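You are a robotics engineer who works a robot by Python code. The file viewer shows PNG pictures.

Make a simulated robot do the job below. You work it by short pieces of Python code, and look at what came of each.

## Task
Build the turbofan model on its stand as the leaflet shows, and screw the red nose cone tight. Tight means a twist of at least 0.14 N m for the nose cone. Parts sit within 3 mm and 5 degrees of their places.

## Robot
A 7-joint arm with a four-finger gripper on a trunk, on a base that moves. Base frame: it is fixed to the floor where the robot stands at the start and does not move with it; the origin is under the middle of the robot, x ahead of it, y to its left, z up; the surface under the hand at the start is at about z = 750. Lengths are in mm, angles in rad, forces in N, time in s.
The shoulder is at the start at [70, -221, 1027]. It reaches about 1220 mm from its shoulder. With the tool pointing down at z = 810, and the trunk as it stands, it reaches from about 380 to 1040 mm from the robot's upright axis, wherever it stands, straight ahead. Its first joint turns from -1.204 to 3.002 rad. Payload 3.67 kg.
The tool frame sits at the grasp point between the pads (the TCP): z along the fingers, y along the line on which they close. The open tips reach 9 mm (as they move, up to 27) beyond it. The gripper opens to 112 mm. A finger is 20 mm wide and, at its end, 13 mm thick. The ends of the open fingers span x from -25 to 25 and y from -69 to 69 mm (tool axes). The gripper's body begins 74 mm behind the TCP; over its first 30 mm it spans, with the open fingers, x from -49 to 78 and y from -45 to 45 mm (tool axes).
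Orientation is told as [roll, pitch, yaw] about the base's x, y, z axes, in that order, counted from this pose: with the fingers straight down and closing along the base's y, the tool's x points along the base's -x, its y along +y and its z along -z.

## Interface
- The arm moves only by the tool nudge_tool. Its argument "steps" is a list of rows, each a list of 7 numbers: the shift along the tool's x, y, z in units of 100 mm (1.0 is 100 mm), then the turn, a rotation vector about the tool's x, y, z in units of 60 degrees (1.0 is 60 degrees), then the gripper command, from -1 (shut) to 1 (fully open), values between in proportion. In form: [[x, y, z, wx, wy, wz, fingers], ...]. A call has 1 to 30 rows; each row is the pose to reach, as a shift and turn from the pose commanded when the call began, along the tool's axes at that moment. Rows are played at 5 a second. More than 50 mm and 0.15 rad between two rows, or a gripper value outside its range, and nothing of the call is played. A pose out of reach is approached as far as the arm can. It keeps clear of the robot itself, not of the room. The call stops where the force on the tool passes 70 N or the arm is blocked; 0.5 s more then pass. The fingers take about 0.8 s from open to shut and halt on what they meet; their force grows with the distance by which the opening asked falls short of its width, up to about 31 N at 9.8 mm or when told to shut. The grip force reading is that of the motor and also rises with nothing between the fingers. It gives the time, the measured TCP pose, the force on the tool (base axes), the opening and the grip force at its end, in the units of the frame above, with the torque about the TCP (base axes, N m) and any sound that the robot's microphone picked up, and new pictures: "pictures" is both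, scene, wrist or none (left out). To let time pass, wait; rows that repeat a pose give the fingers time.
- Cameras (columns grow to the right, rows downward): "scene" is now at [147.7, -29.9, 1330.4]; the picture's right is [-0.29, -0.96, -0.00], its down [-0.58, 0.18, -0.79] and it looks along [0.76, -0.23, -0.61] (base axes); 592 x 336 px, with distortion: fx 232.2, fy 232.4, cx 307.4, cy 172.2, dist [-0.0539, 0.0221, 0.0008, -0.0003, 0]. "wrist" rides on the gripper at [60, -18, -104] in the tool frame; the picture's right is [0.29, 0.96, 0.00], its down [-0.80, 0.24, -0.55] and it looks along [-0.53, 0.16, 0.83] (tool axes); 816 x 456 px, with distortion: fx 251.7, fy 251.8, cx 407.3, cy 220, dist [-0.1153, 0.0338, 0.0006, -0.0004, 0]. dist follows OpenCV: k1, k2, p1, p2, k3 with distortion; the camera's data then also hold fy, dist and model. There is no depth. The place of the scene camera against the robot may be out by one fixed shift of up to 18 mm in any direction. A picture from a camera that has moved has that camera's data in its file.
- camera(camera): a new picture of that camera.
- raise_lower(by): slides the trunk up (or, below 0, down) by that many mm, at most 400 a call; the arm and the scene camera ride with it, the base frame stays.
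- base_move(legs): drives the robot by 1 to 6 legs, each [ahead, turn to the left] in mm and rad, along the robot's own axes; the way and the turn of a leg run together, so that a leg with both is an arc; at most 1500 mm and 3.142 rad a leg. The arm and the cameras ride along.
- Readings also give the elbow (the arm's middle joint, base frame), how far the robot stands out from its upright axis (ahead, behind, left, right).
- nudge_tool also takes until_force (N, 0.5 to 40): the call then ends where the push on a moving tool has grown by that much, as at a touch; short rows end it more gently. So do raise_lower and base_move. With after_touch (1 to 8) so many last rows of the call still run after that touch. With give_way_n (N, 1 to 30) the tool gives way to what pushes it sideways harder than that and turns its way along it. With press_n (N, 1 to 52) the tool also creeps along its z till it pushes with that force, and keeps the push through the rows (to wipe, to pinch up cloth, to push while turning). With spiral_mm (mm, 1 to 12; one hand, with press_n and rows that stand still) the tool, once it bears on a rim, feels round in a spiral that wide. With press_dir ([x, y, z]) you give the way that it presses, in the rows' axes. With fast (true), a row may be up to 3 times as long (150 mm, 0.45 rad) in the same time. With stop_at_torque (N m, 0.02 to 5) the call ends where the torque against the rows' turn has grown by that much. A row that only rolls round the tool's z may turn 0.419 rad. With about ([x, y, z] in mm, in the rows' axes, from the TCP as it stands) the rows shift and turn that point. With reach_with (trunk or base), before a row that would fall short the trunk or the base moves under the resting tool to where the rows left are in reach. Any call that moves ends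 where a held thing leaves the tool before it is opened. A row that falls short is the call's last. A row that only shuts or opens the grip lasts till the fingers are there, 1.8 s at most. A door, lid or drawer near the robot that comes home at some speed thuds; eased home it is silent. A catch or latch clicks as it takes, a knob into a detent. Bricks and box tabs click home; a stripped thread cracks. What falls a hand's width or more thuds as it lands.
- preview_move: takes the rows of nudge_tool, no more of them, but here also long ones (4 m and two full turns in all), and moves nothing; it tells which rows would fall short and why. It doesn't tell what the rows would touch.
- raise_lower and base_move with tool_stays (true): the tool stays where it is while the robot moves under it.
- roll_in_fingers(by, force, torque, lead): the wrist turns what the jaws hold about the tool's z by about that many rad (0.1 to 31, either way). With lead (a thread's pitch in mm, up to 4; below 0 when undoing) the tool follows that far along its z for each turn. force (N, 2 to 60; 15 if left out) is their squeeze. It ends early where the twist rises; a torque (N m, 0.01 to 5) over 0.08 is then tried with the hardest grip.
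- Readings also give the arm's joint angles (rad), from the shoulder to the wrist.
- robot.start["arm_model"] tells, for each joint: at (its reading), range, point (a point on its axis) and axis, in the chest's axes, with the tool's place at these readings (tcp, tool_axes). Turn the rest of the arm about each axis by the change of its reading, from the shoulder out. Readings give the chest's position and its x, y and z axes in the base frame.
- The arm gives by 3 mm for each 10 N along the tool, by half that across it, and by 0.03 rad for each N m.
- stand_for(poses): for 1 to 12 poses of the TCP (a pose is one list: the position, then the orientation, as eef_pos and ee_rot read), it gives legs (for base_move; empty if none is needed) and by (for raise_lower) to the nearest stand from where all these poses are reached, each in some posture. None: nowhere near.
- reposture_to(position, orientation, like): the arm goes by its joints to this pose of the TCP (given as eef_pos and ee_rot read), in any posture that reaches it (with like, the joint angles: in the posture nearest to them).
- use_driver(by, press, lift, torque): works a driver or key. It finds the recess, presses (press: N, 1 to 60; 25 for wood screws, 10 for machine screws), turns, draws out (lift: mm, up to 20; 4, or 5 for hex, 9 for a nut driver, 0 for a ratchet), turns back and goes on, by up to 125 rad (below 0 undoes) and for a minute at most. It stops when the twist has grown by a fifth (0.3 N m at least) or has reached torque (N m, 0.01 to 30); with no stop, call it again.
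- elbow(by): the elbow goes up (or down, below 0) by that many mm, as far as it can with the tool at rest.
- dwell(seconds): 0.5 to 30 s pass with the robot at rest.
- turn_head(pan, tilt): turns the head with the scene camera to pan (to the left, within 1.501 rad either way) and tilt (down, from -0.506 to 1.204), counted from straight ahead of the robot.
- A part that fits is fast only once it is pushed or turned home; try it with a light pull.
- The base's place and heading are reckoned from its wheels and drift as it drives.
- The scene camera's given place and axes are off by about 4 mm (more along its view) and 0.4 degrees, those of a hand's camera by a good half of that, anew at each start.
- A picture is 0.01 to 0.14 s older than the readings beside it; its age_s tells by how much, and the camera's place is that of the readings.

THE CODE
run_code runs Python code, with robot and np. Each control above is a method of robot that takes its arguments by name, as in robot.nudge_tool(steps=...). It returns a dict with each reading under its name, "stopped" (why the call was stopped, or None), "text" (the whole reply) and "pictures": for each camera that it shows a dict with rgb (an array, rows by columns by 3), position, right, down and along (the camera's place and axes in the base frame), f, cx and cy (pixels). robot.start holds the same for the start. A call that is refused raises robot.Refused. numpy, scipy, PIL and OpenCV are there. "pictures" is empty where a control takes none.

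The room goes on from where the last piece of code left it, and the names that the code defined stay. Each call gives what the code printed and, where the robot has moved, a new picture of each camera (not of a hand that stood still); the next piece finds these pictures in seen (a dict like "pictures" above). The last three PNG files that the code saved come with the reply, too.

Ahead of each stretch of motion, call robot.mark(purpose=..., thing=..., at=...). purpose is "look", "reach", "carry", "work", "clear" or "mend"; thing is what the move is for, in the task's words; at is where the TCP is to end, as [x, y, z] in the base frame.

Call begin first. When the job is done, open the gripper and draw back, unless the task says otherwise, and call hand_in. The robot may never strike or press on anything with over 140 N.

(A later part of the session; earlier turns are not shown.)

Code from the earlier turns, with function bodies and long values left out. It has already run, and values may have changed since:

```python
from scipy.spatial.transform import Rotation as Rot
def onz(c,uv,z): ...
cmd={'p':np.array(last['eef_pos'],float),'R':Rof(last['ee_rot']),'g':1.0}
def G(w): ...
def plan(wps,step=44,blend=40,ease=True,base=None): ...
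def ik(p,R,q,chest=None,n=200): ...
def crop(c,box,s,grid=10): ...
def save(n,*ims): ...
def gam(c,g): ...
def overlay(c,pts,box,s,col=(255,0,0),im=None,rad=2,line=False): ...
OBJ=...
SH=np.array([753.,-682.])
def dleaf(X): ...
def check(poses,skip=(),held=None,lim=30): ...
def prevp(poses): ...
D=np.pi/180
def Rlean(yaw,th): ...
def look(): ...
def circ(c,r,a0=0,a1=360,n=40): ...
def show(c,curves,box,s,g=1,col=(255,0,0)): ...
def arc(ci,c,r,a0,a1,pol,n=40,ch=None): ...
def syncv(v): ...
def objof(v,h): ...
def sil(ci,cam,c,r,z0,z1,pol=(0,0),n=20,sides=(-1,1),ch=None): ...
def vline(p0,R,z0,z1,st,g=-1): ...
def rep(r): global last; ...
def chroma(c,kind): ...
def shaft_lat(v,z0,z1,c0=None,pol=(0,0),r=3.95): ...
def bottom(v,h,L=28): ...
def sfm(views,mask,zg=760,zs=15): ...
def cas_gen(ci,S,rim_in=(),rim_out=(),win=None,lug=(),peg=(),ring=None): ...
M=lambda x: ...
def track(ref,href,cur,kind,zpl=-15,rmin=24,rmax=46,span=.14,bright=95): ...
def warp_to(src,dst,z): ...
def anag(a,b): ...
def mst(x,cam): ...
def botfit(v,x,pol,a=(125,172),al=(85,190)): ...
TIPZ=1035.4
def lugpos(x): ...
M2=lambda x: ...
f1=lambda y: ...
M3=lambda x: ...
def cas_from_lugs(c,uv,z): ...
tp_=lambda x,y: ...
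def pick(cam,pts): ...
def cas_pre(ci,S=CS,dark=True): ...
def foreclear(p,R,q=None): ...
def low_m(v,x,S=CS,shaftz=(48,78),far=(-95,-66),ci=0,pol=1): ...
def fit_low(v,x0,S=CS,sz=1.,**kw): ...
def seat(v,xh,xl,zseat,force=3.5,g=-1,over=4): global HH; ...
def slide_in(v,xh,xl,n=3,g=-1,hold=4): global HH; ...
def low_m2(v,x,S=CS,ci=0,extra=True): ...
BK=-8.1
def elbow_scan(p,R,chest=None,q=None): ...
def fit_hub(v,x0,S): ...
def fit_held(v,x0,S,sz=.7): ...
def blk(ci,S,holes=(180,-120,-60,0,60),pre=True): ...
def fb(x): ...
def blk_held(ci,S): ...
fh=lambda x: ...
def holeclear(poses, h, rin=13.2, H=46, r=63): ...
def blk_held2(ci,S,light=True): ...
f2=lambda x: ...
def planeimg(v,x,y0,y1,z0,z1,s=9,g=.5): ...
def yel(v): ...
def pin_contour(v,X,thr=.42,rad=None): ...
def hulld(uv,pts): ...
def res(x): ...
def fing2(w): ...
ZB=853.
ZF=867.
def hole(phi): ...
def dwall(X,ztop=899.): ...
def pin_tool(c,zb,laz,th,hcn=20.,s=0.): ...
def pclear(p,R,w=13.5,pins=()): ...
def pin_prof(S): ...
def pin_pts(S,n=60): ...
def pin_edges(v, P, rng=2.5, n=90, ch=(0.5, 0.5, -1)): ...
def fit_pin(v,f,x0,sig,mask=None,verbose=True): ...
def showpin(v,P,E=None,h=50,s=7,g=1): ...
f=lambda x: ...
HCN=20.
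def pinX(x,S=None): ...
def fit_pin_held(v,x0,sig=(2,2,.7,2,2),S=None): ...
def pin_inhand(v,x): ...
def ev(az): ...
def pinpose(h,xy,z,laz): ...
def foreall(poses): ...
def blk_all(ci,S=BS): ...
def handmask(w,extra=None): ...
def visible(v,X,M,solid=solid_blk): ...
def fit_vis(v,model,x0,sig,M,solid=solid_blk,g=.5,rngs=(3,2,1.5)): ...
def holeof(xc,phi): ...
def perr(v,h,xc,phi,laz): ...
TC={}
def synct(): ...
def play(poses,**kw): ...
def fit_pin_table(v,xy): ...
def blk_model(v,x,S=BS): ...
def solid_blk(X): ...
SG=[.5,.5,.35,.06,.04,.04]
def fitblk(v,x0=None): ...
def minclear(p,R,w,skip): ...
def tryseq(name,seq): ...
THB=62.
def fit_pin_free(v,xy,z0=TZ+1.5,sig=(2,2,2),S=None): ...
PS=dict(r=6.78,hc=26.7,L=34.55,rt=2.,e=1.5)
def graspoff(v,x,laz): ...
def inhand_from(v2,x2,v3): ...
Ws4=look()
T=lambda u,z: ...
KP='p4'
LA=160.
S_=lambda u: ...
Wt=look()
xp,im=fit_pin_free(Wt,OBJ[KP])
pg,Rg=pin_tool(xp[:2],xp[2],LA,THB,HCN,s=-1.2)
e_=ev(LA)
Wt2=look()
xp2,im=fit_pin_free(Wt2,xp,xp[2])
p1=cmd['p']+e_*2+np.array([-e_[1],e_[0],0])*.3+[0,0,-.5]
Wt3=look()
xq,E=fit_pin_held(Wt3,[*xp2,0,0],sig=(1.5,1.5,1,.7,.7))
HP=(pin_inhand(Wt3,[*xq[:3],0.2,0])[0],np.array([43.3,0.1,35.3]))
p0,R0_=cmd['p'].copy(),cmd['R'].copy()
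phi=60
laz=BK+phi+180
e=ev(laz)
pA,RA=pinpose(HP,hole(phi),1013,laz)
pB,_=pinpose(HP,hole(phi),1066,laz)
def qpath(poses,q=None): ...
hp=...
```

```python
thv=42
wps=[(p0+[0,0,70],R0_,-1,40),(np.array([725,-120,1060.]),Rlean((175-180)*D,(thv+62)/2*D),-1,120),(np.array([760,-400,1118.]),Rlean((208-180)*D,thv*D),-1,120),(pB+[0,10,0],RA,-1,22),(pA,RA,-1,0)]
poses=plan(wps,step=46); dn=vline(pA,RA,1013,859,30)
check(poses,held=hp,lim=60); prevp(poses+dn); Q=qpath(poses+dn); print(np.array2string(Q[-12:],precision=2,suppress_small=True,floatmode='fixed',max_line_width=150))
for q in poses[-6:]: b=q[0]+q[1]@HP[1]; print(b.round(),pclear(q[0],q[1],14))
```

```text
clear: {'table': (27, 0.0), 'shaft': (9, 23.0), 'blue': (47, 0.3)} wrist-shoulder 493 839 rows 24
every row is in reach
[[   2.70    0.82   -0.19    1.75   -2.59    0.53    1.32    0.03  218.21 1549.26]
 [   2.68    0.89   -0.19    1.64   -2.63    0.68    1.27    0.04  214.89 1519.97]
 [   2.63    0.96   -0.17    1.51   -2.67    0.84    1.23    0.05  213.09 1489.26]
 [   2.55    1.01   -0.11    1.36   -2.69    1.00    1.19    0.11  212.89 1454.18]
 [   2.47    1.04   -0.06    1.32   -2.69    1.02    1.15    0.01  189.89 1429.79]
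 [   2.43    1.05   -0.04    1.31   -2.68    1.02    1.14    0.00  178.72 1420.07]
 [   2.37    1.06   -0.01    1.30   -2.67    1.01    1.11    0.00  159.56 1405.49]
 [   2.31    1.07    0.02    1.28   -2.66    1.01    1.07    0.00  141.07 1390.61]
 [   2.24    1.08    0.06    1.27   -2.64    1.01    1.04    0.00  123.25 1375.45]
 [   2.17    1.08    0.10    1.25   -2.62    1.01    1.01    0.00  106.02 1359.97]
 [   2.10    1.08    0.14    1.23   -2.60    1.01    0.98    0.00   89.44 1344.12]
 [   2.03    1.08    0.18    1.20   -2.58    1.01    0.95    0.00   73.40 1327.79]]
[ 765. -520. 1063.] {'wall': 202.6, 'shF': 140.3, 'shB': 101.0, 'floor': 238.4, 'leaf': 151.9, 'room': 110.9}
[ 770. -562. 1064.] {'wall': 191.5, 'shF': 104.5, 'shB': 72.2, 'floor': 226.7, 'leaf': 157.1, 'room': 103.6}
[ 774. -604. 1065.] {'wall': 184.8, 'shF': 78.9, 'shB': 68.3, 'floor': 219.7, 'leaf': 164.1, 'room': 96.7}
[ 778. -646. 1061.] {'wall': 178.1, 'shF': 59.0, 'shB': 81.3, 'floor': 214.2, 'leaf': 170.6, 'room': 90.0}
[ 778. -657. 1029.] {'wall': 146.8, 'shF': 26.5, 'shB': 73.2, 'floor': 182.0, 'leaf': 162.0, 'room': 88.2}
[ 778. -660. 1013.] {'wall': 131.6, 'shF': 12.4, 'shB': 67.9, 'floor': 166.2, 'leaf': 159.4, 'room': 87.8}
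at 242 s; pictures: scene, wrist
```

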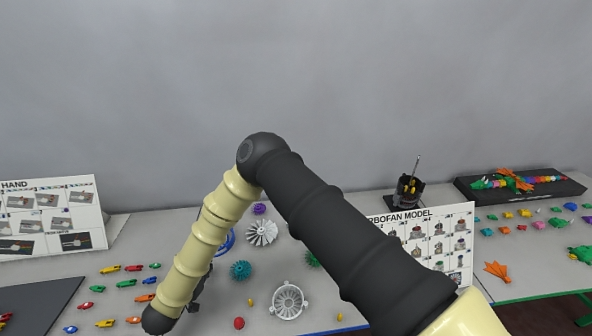

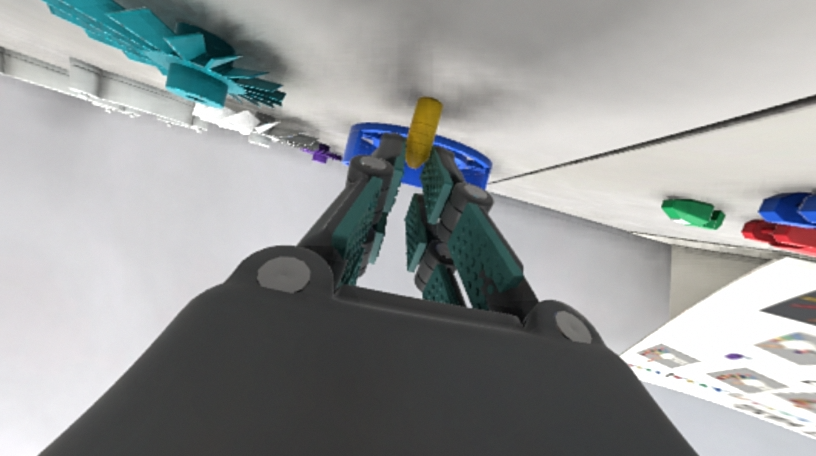

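```python
path=poses[:-2]+[(*pinpose(HP,hole(phi)+[0,1.5],1035,laz),-1),(*pinpose(HP,hole(phi),1018,laz),-1)]
robot.mark(purpose='carry',thing='yellow pin',at=[float(v) for v in pinpose(HP,hole(phi),ZF-8,laz)[0]])
r=play(path); print(r['joint angles'])
Wt4=look(); b=objof(Wt4,HP); print(b.round(2),hole(phi))
c,dd=shaft_lat(Wt4,990,1018,pol=(0,0)); print('shaft in tool',(Wt4['tR'].T@(np.r_[c,1035]-Wt4['tp'])).round(2))
save('a.png',show(Wt4,[m[1] for m in sil(0,Wt4,c,3.95,960,1034)],(340,0,520,200),5,.7))
```

```text
t 247.9 pos [775.0, -661.6, 1074.0] F [-0.2, -0.2, 0.9] mF None T [0.0, 0.0, 0.02] w 13.9 gf 30.7 q7 0.998 elbz 1464.7 
[2.433, 0.899, -0.218, 1.342, -2.431, 1.079, 0.998]
[ 781.  -653.4 1019.5   52.    -0.    -0.1] [ 778.3 -660.4]
shaft lateral -0.08 r 3.8 -> [ 759.2 -684.8] view dir [0.48, 0.88]
shaft in tool [47.5 -2.1 -5.7]
at 248 s; pictures: scene, wrist, a.png
```

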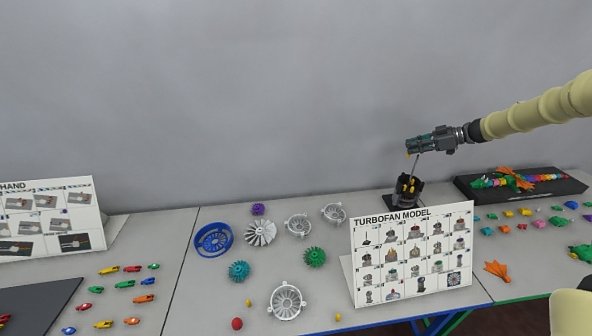

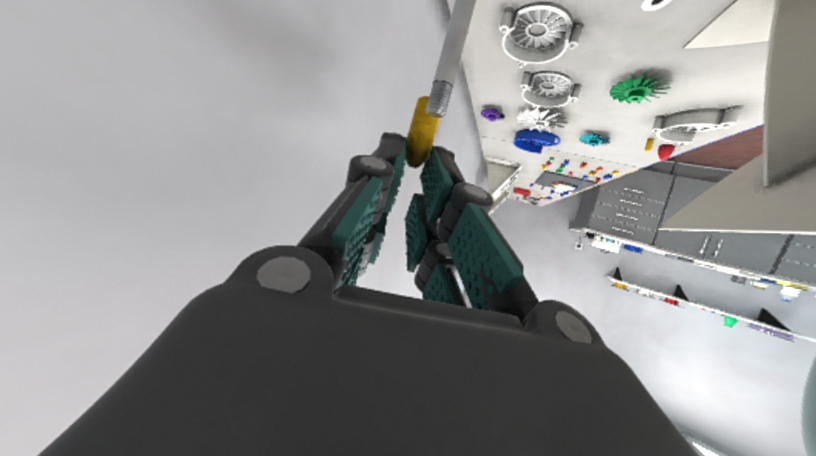

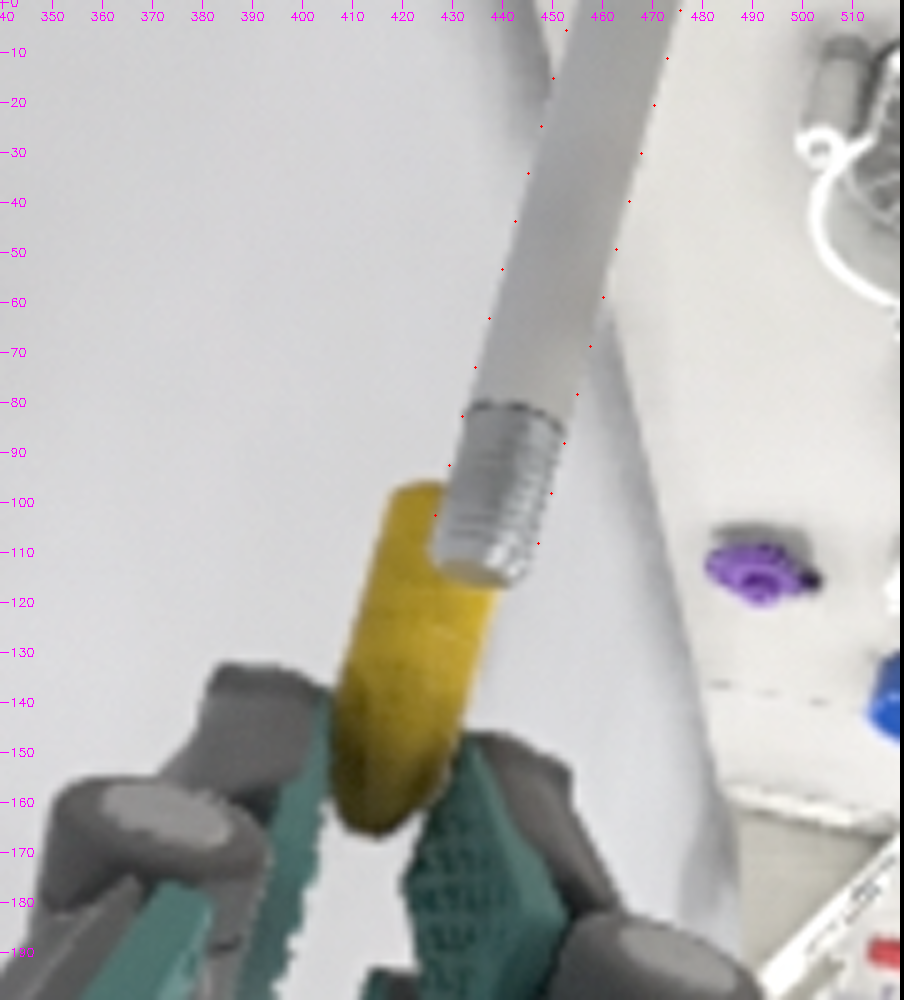

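```python
print(last['text'][last['text'].find('trunk travel'):][:500])
f=lambda x:[arc(0,(x[0],x[1],x[2]),2.7,0,360,0,20)]
print(onz(Wt4,(434.8,112.6),TIPZ),onz(Ws4,(432.5,131.5),TIPZ))
im=crop(gam(Wt4,1),(415,70,465,125),14,5); overlay(Wt4,circ((*SH,TIPZ),2.7),(415,70,465,125),14,(255,0,0),im,rad=1); overlay(Wt4,circ((*SH,TIPZ-12.5),3.95),(415,70,465,125),14,(255,0,0),im,rad=1)
im2=crop(gam(Ws4,1),(410,90,460,145),14,5); overlay(Ws4,circ((*SH,TIPZ),2.7),(410,90,460,145),14,(255,0,0),im2,rad=1); overlay(Ws4,circ((*SH,TIPZ-12.5),3.95),(410,90,460,145),14,(255,0,0),im2,rad=1)
save('a.png',im,im2)
print(TC['p'],Wt4['tp'])
```

```text
trunk travel left (down, up): [-694.0, 146.0]
robot x, y, heading: [-0.3, -0.3, 0.002]
stands out: [810.0, 280.0, 300.0, 872.0]
chest position: [0.2, -8.1, 1245.6]
chest axes: [[1.0, 0.0, -0.0003], [0.0, 1.0, 0.0068], [0.0003, -0.0068, 1.0]]
head pan, tilt: [-0.293, 0.653]
[ 761.1 -681.4 1035.4] [ 761.4 -687.9 1035.4]
[ 771.4 -669.  1072.8] [ 774.1 -662.  1074.3]
at 248 s; pictures: a.png
```

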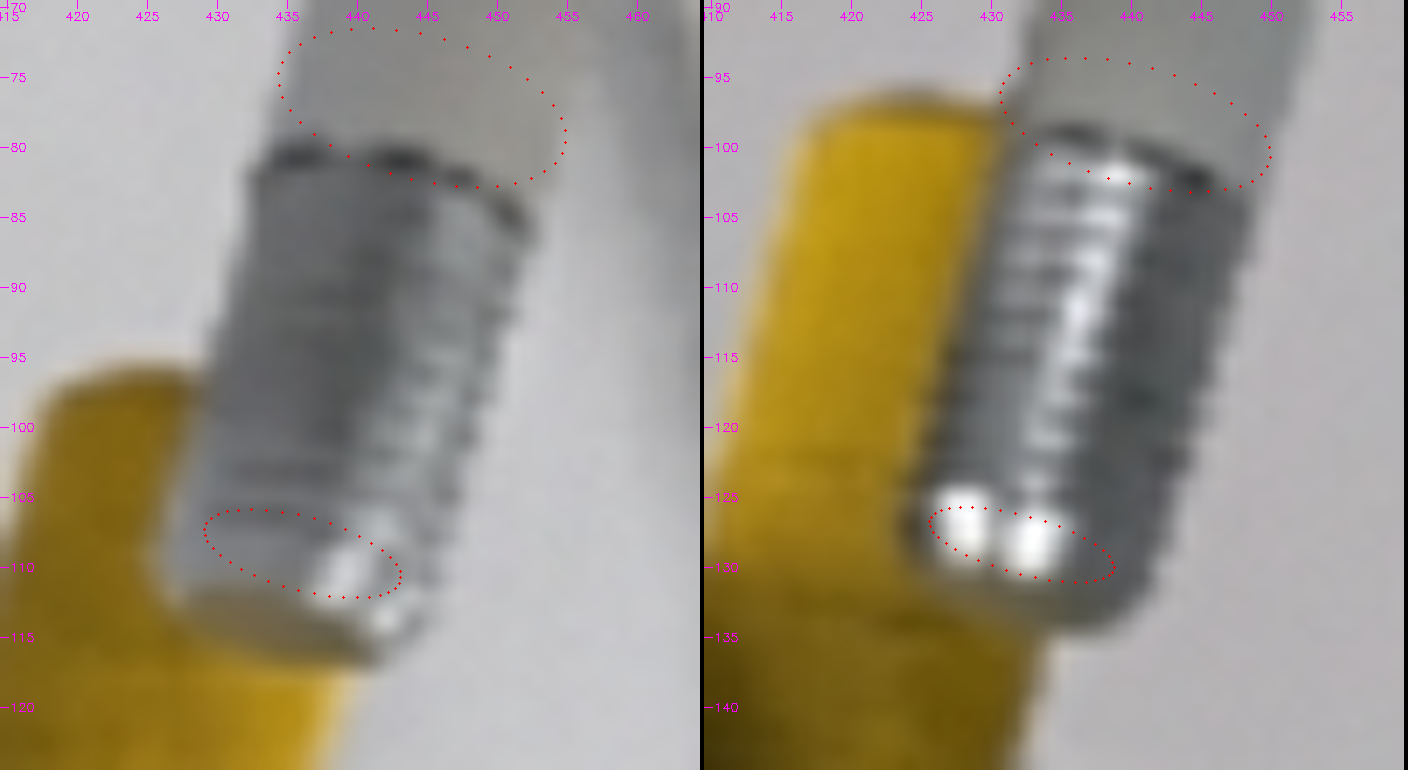

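```python
r=robot.dwell(seconds=.5); rep(r); print(r['chest position'],r['chest axes'],r['joint angles'])
Wt4b=look(); print(Wt4b['tp'],Wt4['tp']); print(objof(Wt4b,HP).round(2))
save('a.png',anag(Wt4['rgb'],Wt4b['rgb']))
```

```text
t 248.5 pos [773.7, -666.1, 1069.5] F [0.6, 0.2, -0.9] mF [0.42, -0.38, 0.11] T [0.0, -0.04, 0.03] w 13.9 gf 30.8 q7 1.0 elbz 1455.9 
[0.2, -1.4, 1246.4] [[1.0, 0.0001, -0.0002], [-0.0001, 1.0, 0.0012], [0.0002, -0.0012, 1.0]] [2.41, 0.911, -0.208, 1.314, -2.431, 1.098, 1.0]
[ 773.3 -666.3 1070.1] [ 774.1 -662.  1074.3]
[ 780.2 -657.5 1015.4   51.9    0.2   -0.1]
at 248 s; pictures: scene, wrist, a.png
```

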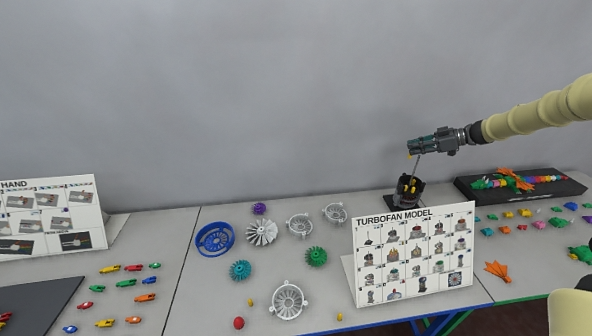

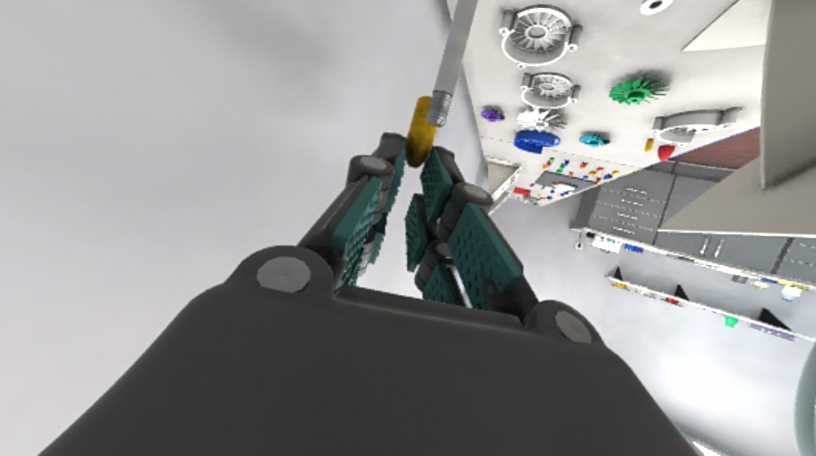

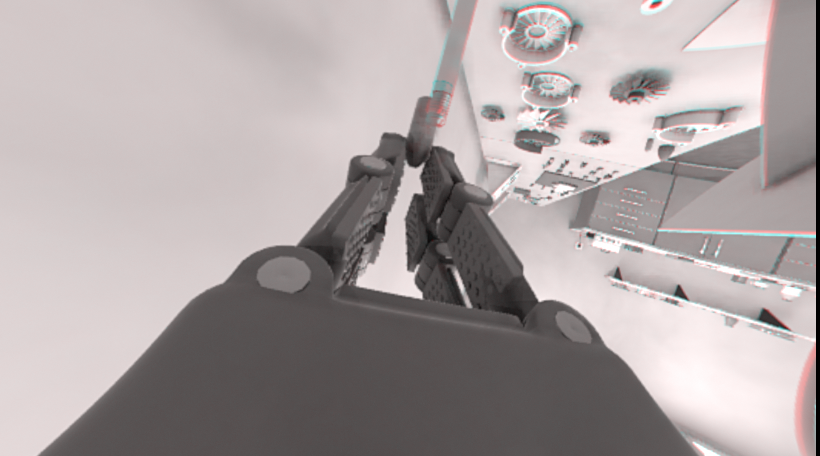

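```python
c,dd=shaft_lat(Wt4b,990,1018,pol=(1,1)); print('shaft in tool',(Wt4b['tR'].T@(np.r_[c,1035]-Wt4b['tp'])).round(2))
im=crop(gam(Wt4b,1),(415,80,465,135),12,5); overlay(Wt4b,circ((*c,TIPZ),2.7),(415,80,465,135),12,(255,0,0),im,rad=1); save('a.png',im)
syncv(Wt4b); TC.update(p=cmd['p'].copy(),R=cmd['R'].copy()); hc_=np.r_[hole(phi)+(c-SH)*.7,ZF]
T=lambda u,z:(*pinpose(HP,hc_+e*u,hc_[2]+z,laz),-1)
dn=[T(.8,z) for z in(145,138,122,98,72,47,26,12,6)]; prevp(dn); print(np.array2string(qpath(dn)[-2:],precision=2,suppress_small=True,floatmode='fixed',max_line_width=150)); print(pclear(*T(.8,-8)[:2],14,pins=[120,180,-60]))
```

```text
shaft lateral -0.42 r 3.84 -> [ 759.5 -685. ] view dir [0.47, 0.88]
shaft in tool [41.9 -0.6 -4.3]
every row is in reach
[[   2.10    0.97   -0.03    1.22   -2.38    1.08    0.86    0.24   91.67 1364.34]
 [   2.09    0.97   -0.03    1.22   -2.38    1.08    0.86    0.05   88.07 1359.97]]
{'wall': 2.9, 'shF': 2.7, 'shB': 19.2, 'floor': 12.2, 'leaf': 133.6, 'room': 87.9, 'pin120': 0.9, 'pin180': 10.1, 'pin-60': 10.2}
at 248 s; pictures: scene, wrist, a.png
```

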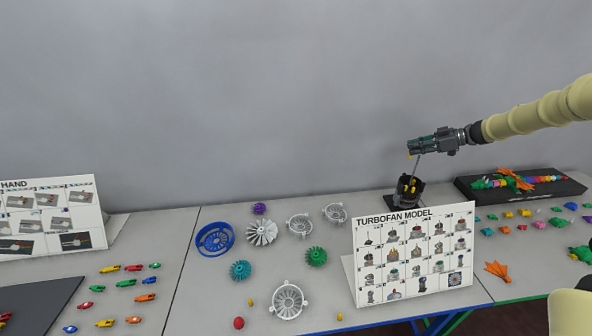

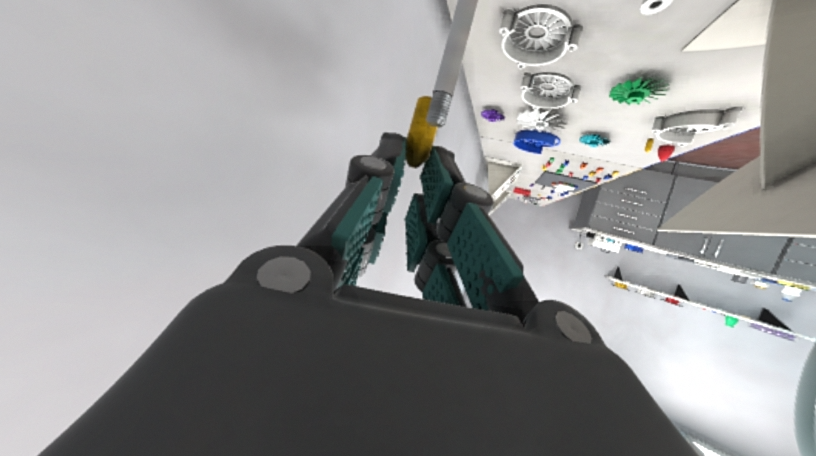

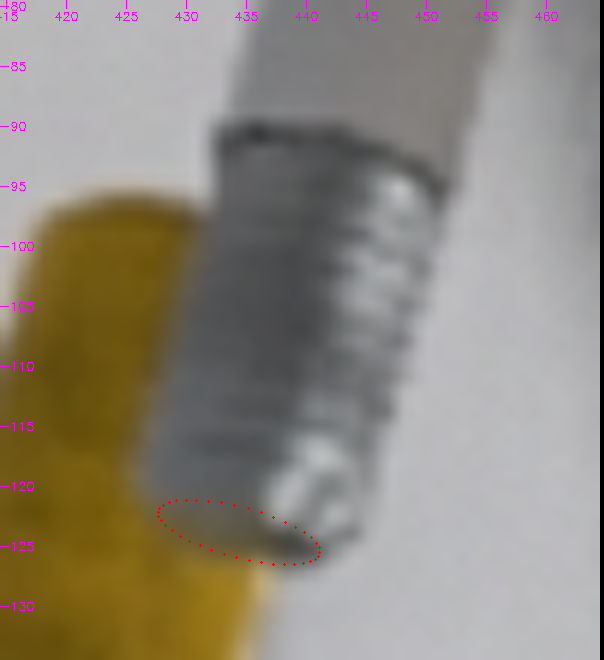

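```python
r=play(dn); print(r['chest position'])
Wt5=look(); MP=handmask(14,pin_pts(PS)@HP[0].T+HP[1]); xc5,cur=fitblk(Wt5); d=perr(Wt5,HP,xc5,phi,laz)
save('a.png',show(Wt5,cur,(280,0,620,260),4,.5))
```

```text
t 251.3 pos [771.4, -670.2, 930.0] F [-1.0, 0.1, -0.1] mF None T [-0.01, -0.01, 0.0] w 13.9 gf 30.8 q7 0.853 elbz 1369.7 
[0.3, -10.0, 1245.0]
fit [759.74, -682.78, 852.66, -8.1, 0.96, -0.02] sd [0.05, 0.06, 0.05, 0.04, 0.05, 0.04] res 0.51 n 167
pin-hole: u 3.13 lat 1.33 z 8.56 tilt [-0.2  0. ]
at 251 s; pictures: scene, wrist, a.png
```

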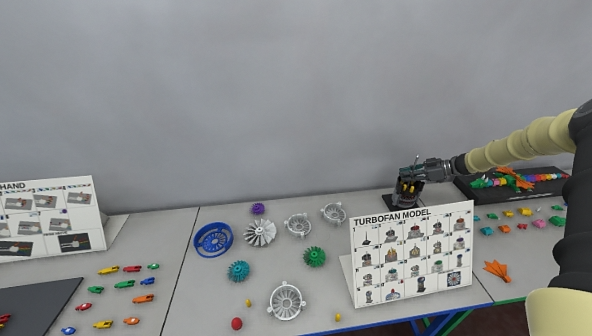

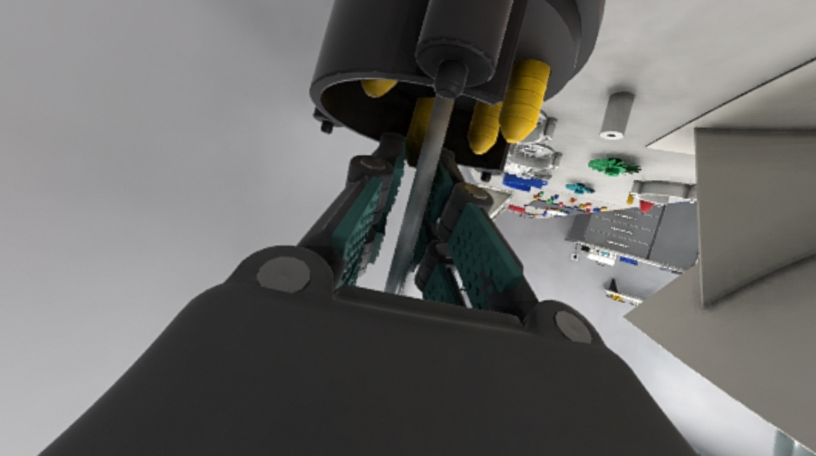

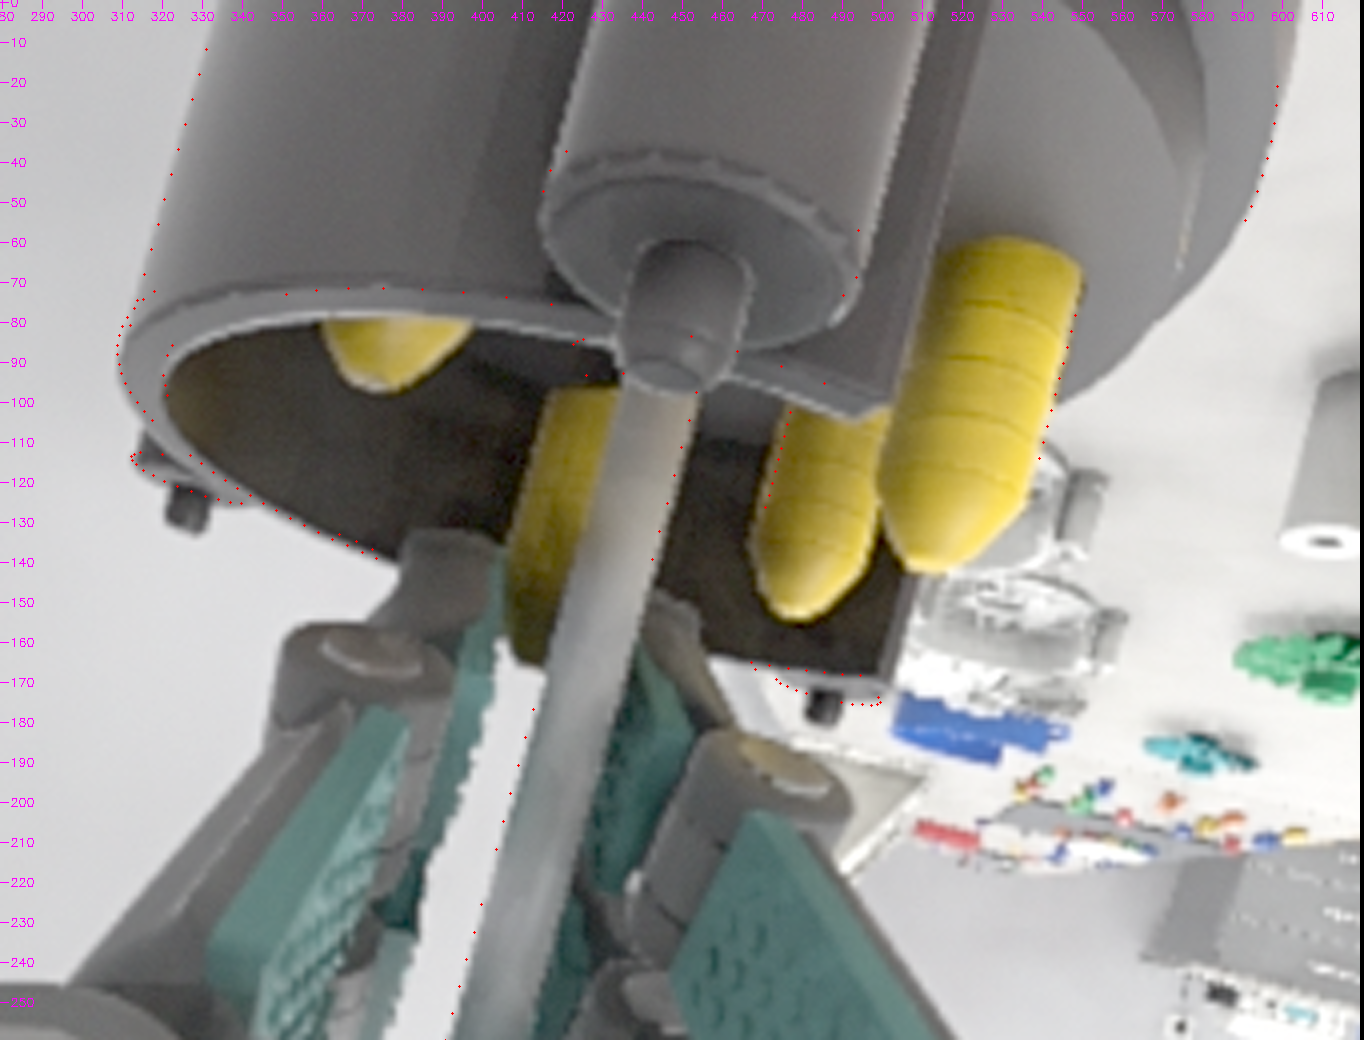

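```python
r=robot.dwell(seconds=1.0); rep(r); print(r['chest position'],r['chest axes'][2],r['joint angles'])
Wt5=look(); xc5,cur=fit_vis(Wt5,blk_model,[*SH,ZB,BK,0,0],SG,MP,solid=solid_blk,rngs=(6,4,3,2,1.5)); d=perr(Wt5,HP,xc5,phi,laz)
save('a.png',show(Wt5,cur,(280,0,620,260),4,.5))
```

```text
t 252.3 pos [771.6, -669.9, 930.5] F [0.7, -1.1, -0.2] mF [0.1, 0.12, -0.14] T [0.02, 0.01, 0.01] w 13.9 gf 30.9 q7 0.855 elbz 1364.2 
[0.8, -2.5, 1245.2] [0.0003, -0.0024, 1.0] [2.101, 0.963, -0.04, 1.222, -2.374, 1.082, 0.855]
fit [760.06, -683.15, 853.4, -8.07, -0.06, -0.02] sd [0.04, 0.05, 0.04, 0.05, 0.04, 0.03] res 0.28 n 207
pin-hole: u 2.59 lat 1.46 z 8.27 tilt [-0.2 -0. ]
at 252 s; pictures: scene, wrist, a.png
```

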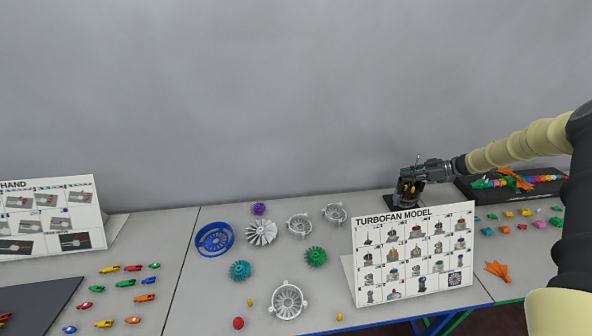

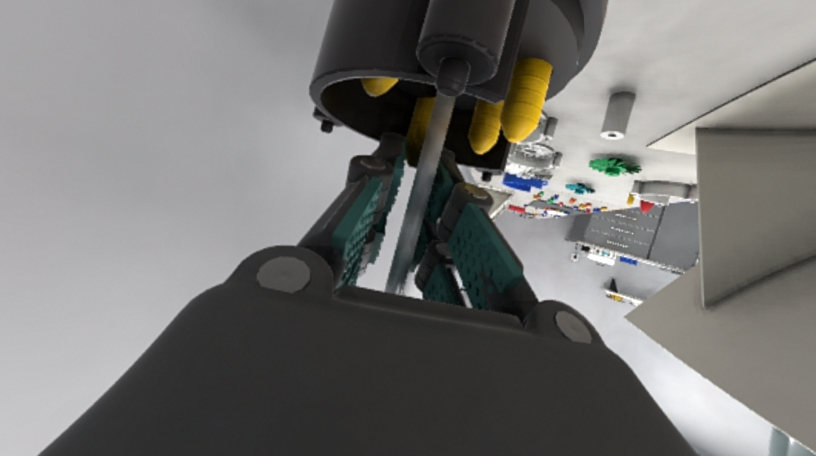

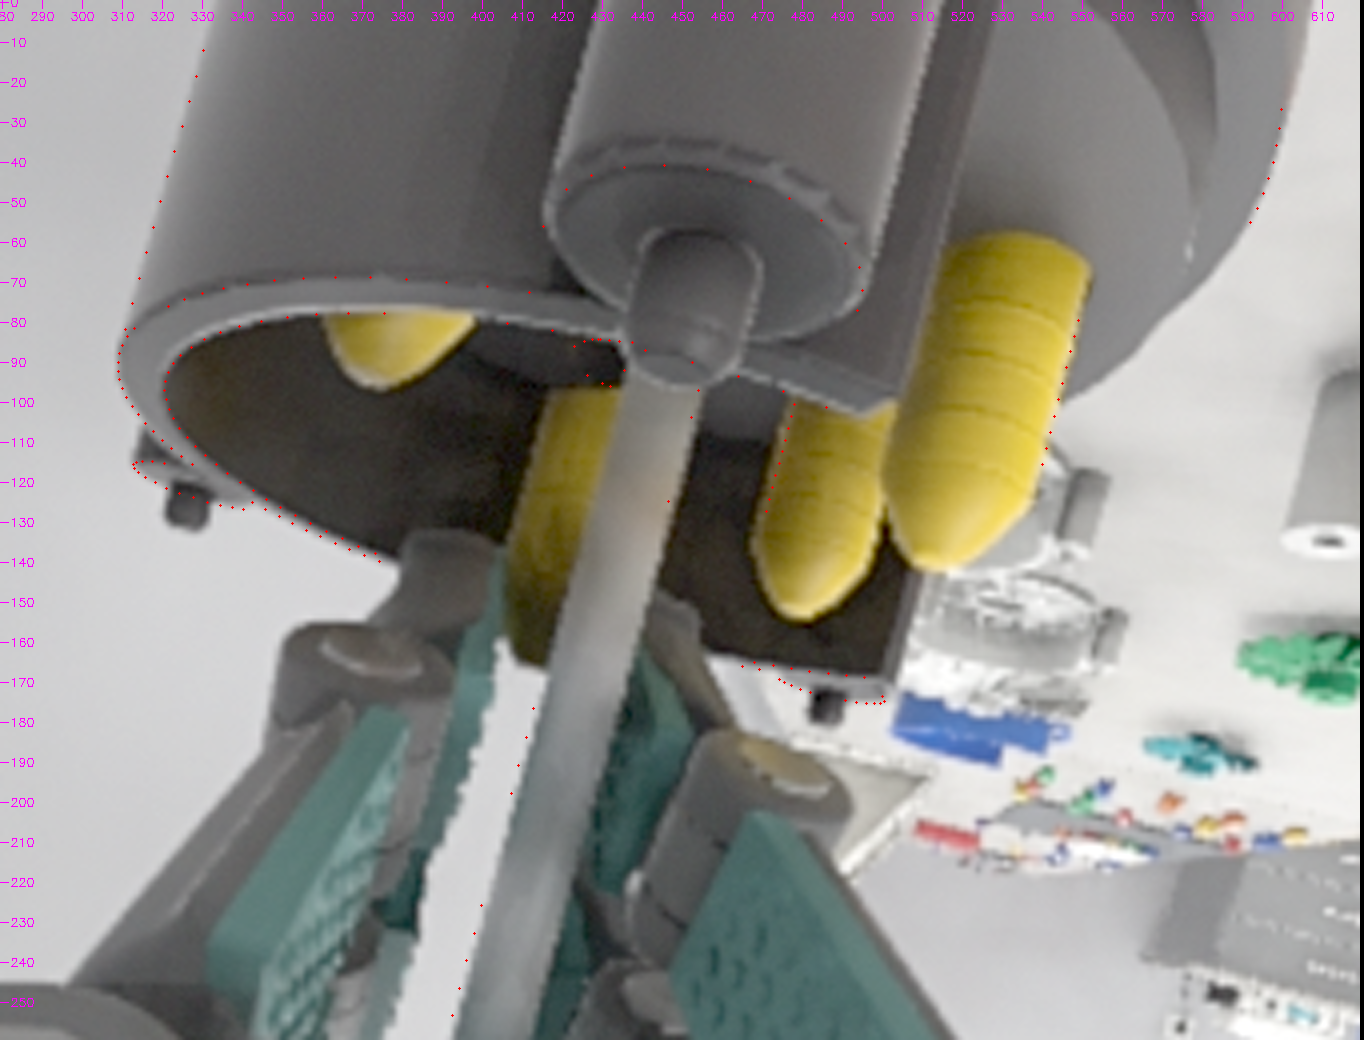

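```python
syncv(Wt5); p1=cmd['p']-np.r_[d[:2],0]+e*.8; R1=cmd['R'].copy(); z0=d[2]
r=play([(p1+[0,0,-1.5],R1,-1),(p1+[0,0,-3.5],R1,-1),(p1+[0,0,-4.8],R1,-1),(p1+[0,0,-4.8],R1,-1)]); print(r['chest position'])
Wt6=look(); xc6,cur=fit_vis(Wt6,blk_model,xc5,SG,MP,solid=solid_blk,rngs=(6,4,3,2,1.5)); d=perr(Wt6,HP,xc6,phi,laz)
save('a.png',show(Wt6,cur,(280,0,620,260),4,.5))
```

```text
t 254.1 pos [770.9, -672.0, 925.5] F [-0.9, 0.8, -0.5] mF None T [-0.01, 0.0, 0.02] w 13.9 gf 30.6 q7 0.848 elbz 1364.2 
[0.9, -7.2, 1247.0]
fit [759.01, -685.22, 854.13, -8.06, -0.17, 0.01] sd [0.1, 0.13, 0.04, 0.05, 0.06, 0.04] res 0.26 n 149
pin-hole: u 2.39 lat 1.59 z 3.13 tilt [-0.1 -0.1]
at 254 s; pictures: scene, wrist, a.png
```

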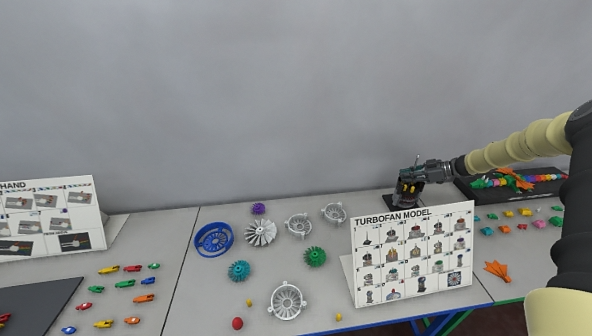

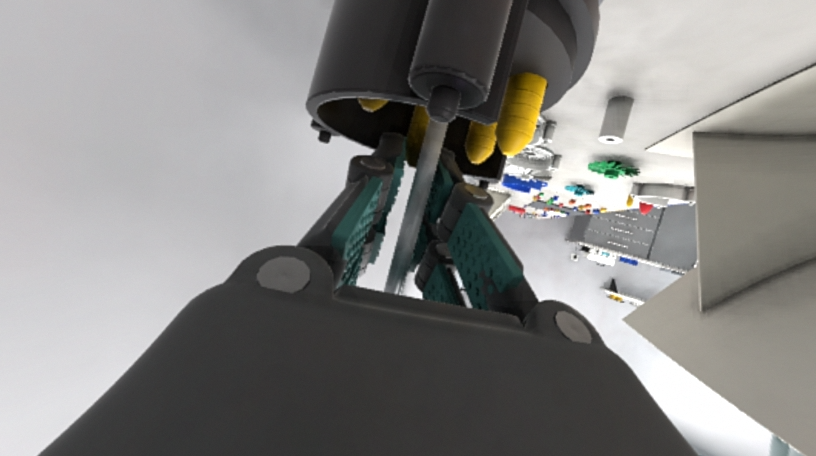

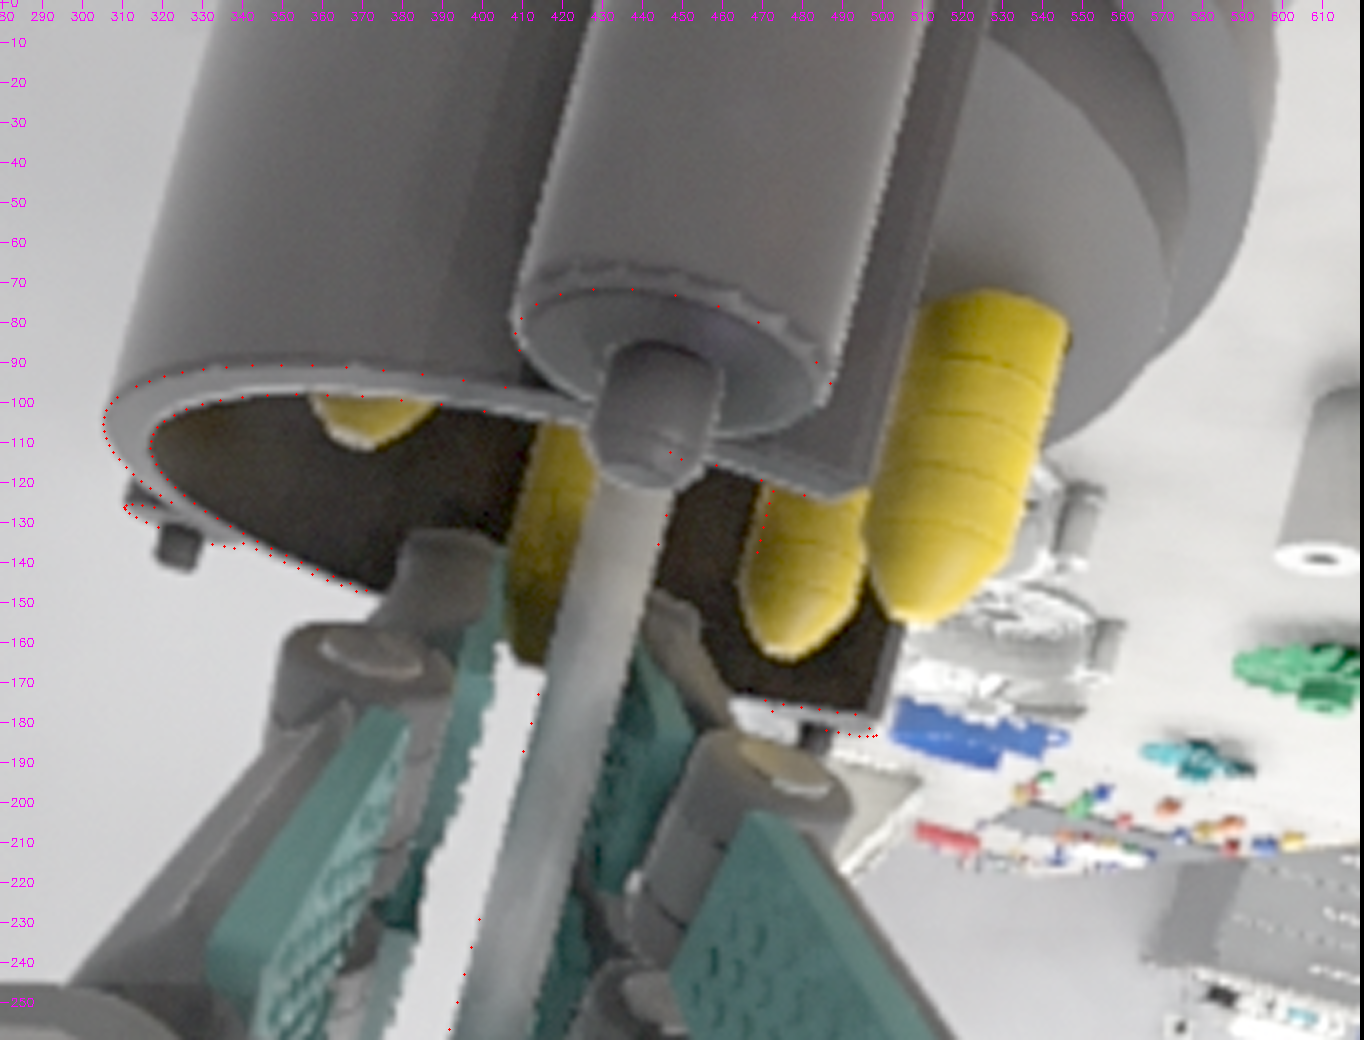

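```python
import time
for i in range(8):
    r_=robot.camera(camera='wrist'); c_=r_['pictures']['wrist']; s_=robot.camera(camera='scene')['pictures']['scene']
    print(r_.get('time'),np.round(c_['position'],1),np.round(s_['position'],1), round(float(np.abs(c_['rgb'][60:130,400:500].astype(int)-Wt6['rgb'][60:130,400:500]).mean()),1))
    time.sleep(.12)
print(last['elbow'])
```

```text
None [ 711.2 -777.8  921.4] [ 148.   -38.2 1549.3] 5.2
None [ 711.2 -777.8  921.4] [ 148.   -38.2 1549.3] 3.0
None [ 711.2 -777.8  921.4] [ 148.   -38.2 1549.3] 0.9
None [ 711.2 -777.8  921.4] [ 148.   -38.2 1549.3] 0.9
None [ 711.2 -777.8  921.4] [ 148.   -38.2 1549.3] 1.3
None [ 711.2 -777.8  921.4] [ 148.   -38.2 1549.3] 3.1
None [ 711.2 -777.8  921.4] [ 148.   -38.2 1549.3] 3.5
None [ 711.2 -777.8  921.4] [ 148.   -38.2 1549.3] 3.3
[345.3, -648.2, 1364.2]
at 254 s; pictures: none, as the robot has not moved
```

```python
for i in range(4):
    r=robot.dwell(seconds=.5+.13*i); last=r; print(r['time'],r['chest position'],r['eef_pos'],r['ft_force'],end=' | ')
    v=look(); xc_,cur=fit_vis(v,blk_model,[*SH,ZB,BK,0,0],SG,MP,solid=solid_blk,rngs=(6,4,3,2,1.5)); d=perr(v,HP,xc_,phi,laz)
```

```text
254.6 [0.6, -6.6, 1245.7] [771.0, -670.5, 925.7] [0.7, 0.5, 0.4] | fit [759.79, -683.39, 853.23, -8.11, -0.03, -0.04] sd [0.07, 0.06, 0.04, 0.05, 0.03, 0.04] res 0.28 n 194
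pin-hole: u 2.66 lat 0.88 z 3.62 tilt [-0.1 -0.1]
255.2 [0.4, -4.2, 1245.3] [770.9, -670.3, 925.5] [0.2, 1.0, 0.0] | fit [759.8, -683.45, 853.29, -8.08, -0.07, -0.02] sd [0.06, 0.06, 0.04, 0.06, 0.04, 0.04] res 0.32 n 190
pin-hole: u 2.59 lat 0.65 z 3.37 tilt [-0.1 -0.1]
256.0 [0.4, -3.9, 1245.3] [770.9, -671.2, 926.1] [-0.2, 0.5, 0.5] | fit [759.61, -684.21, 854.0, -7.71, -0.08, -0.08] sd [0.05, 0.05, 0.04, 0.07, 0.04, 0.05] res 0.28 n 188
pin-hole: u 3.10 lat 1.19 z 3.01 tilt [-0.1 -0.1]
256.9 [1.5, -6.7, 1245.7] [771.0, -671.3, 926.3] [-0.6, 0.8, -0.2] | fit [759.59, -684.22, 854.02, -7.83, -0.08, -0.06] sd [0.05, 0.05, 0.04, 0.07, 0.04, 0.04] res 0.27 n 194
pin-hole: u 3.11 lat 1.30 z 3.26 tilt [-0.1 -0.1]
at 257 s; pictures: scene, wrist
```

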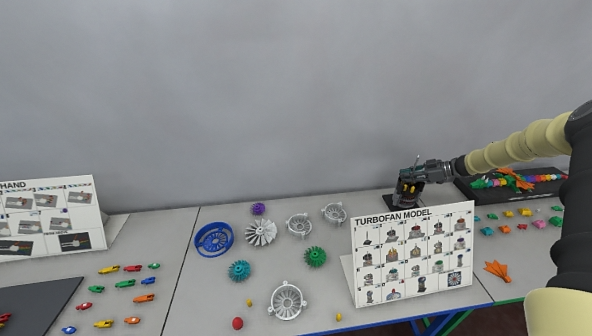

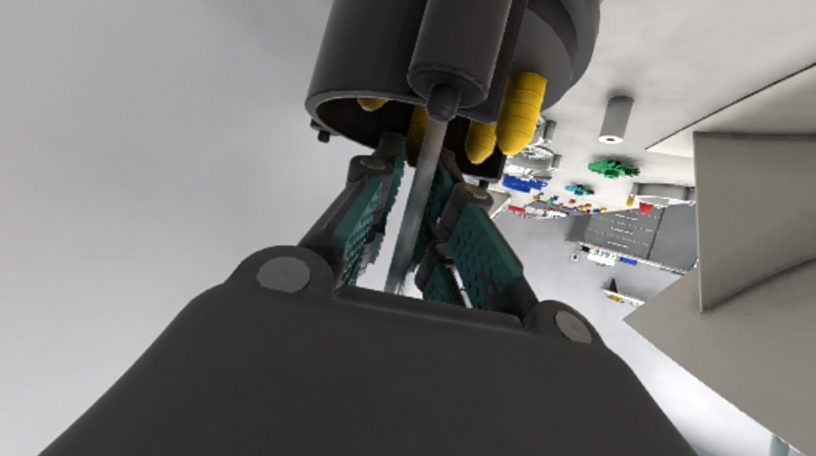

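```python
syncv(v); lat=np.array([-e[1],e[0],0]); p1=cmd['p']-e*2.1-lat*1.0; R1=cmd['R'].copy(); z0=3.3
r=play([(p1,R1,-1),(p1,R1,-1),(p1+[0,0,-.7],R1,-1)]+vline(p1+[0,0,-.7],R1,z0-.7,-10,1.6),until_force=2.5); print(r['chest position'])
def measure(x0=None):
    v=look(); xc_,cur=fit_vis(v,blk_model,[*SH,ZB,BK,0,0] if x0 is None else x0,SG,MP,solid=solid_blk,rngs=(6,4,3,2,1.5)); d=perr(v,HP,xc_,phi,laz)
    save('a.png',show(v,cur,(280,0,620,260),4,.5)); return v,d
v,d=measure()
```

```text
t 259.4 pos [771.9, -667.8, 916.3] F [0.3, -0.3, 0.1] mF None T [0.0, -0.03, 0.01] w 13.9 gf 32.0 q7 0.843 elbz 1354.1 STOP stopped in row 10: the force on the tool changed by as much as was asked; the commanded pose now lies on the r
[1.1, -4.0, 1246.7]
fit [759.95, -683.12, 853.24, -8.09, -0.12, 0.01] sd [0.05, 0.05, 0.04, 0.05, 0.05, 0.03] res 0.27 n 154
pin-hole: u 0.59 lat -0.12 z -5.99 tilt [-0.2 -0.1]
at 259 s; pictures: scene, wrist, a.png
```

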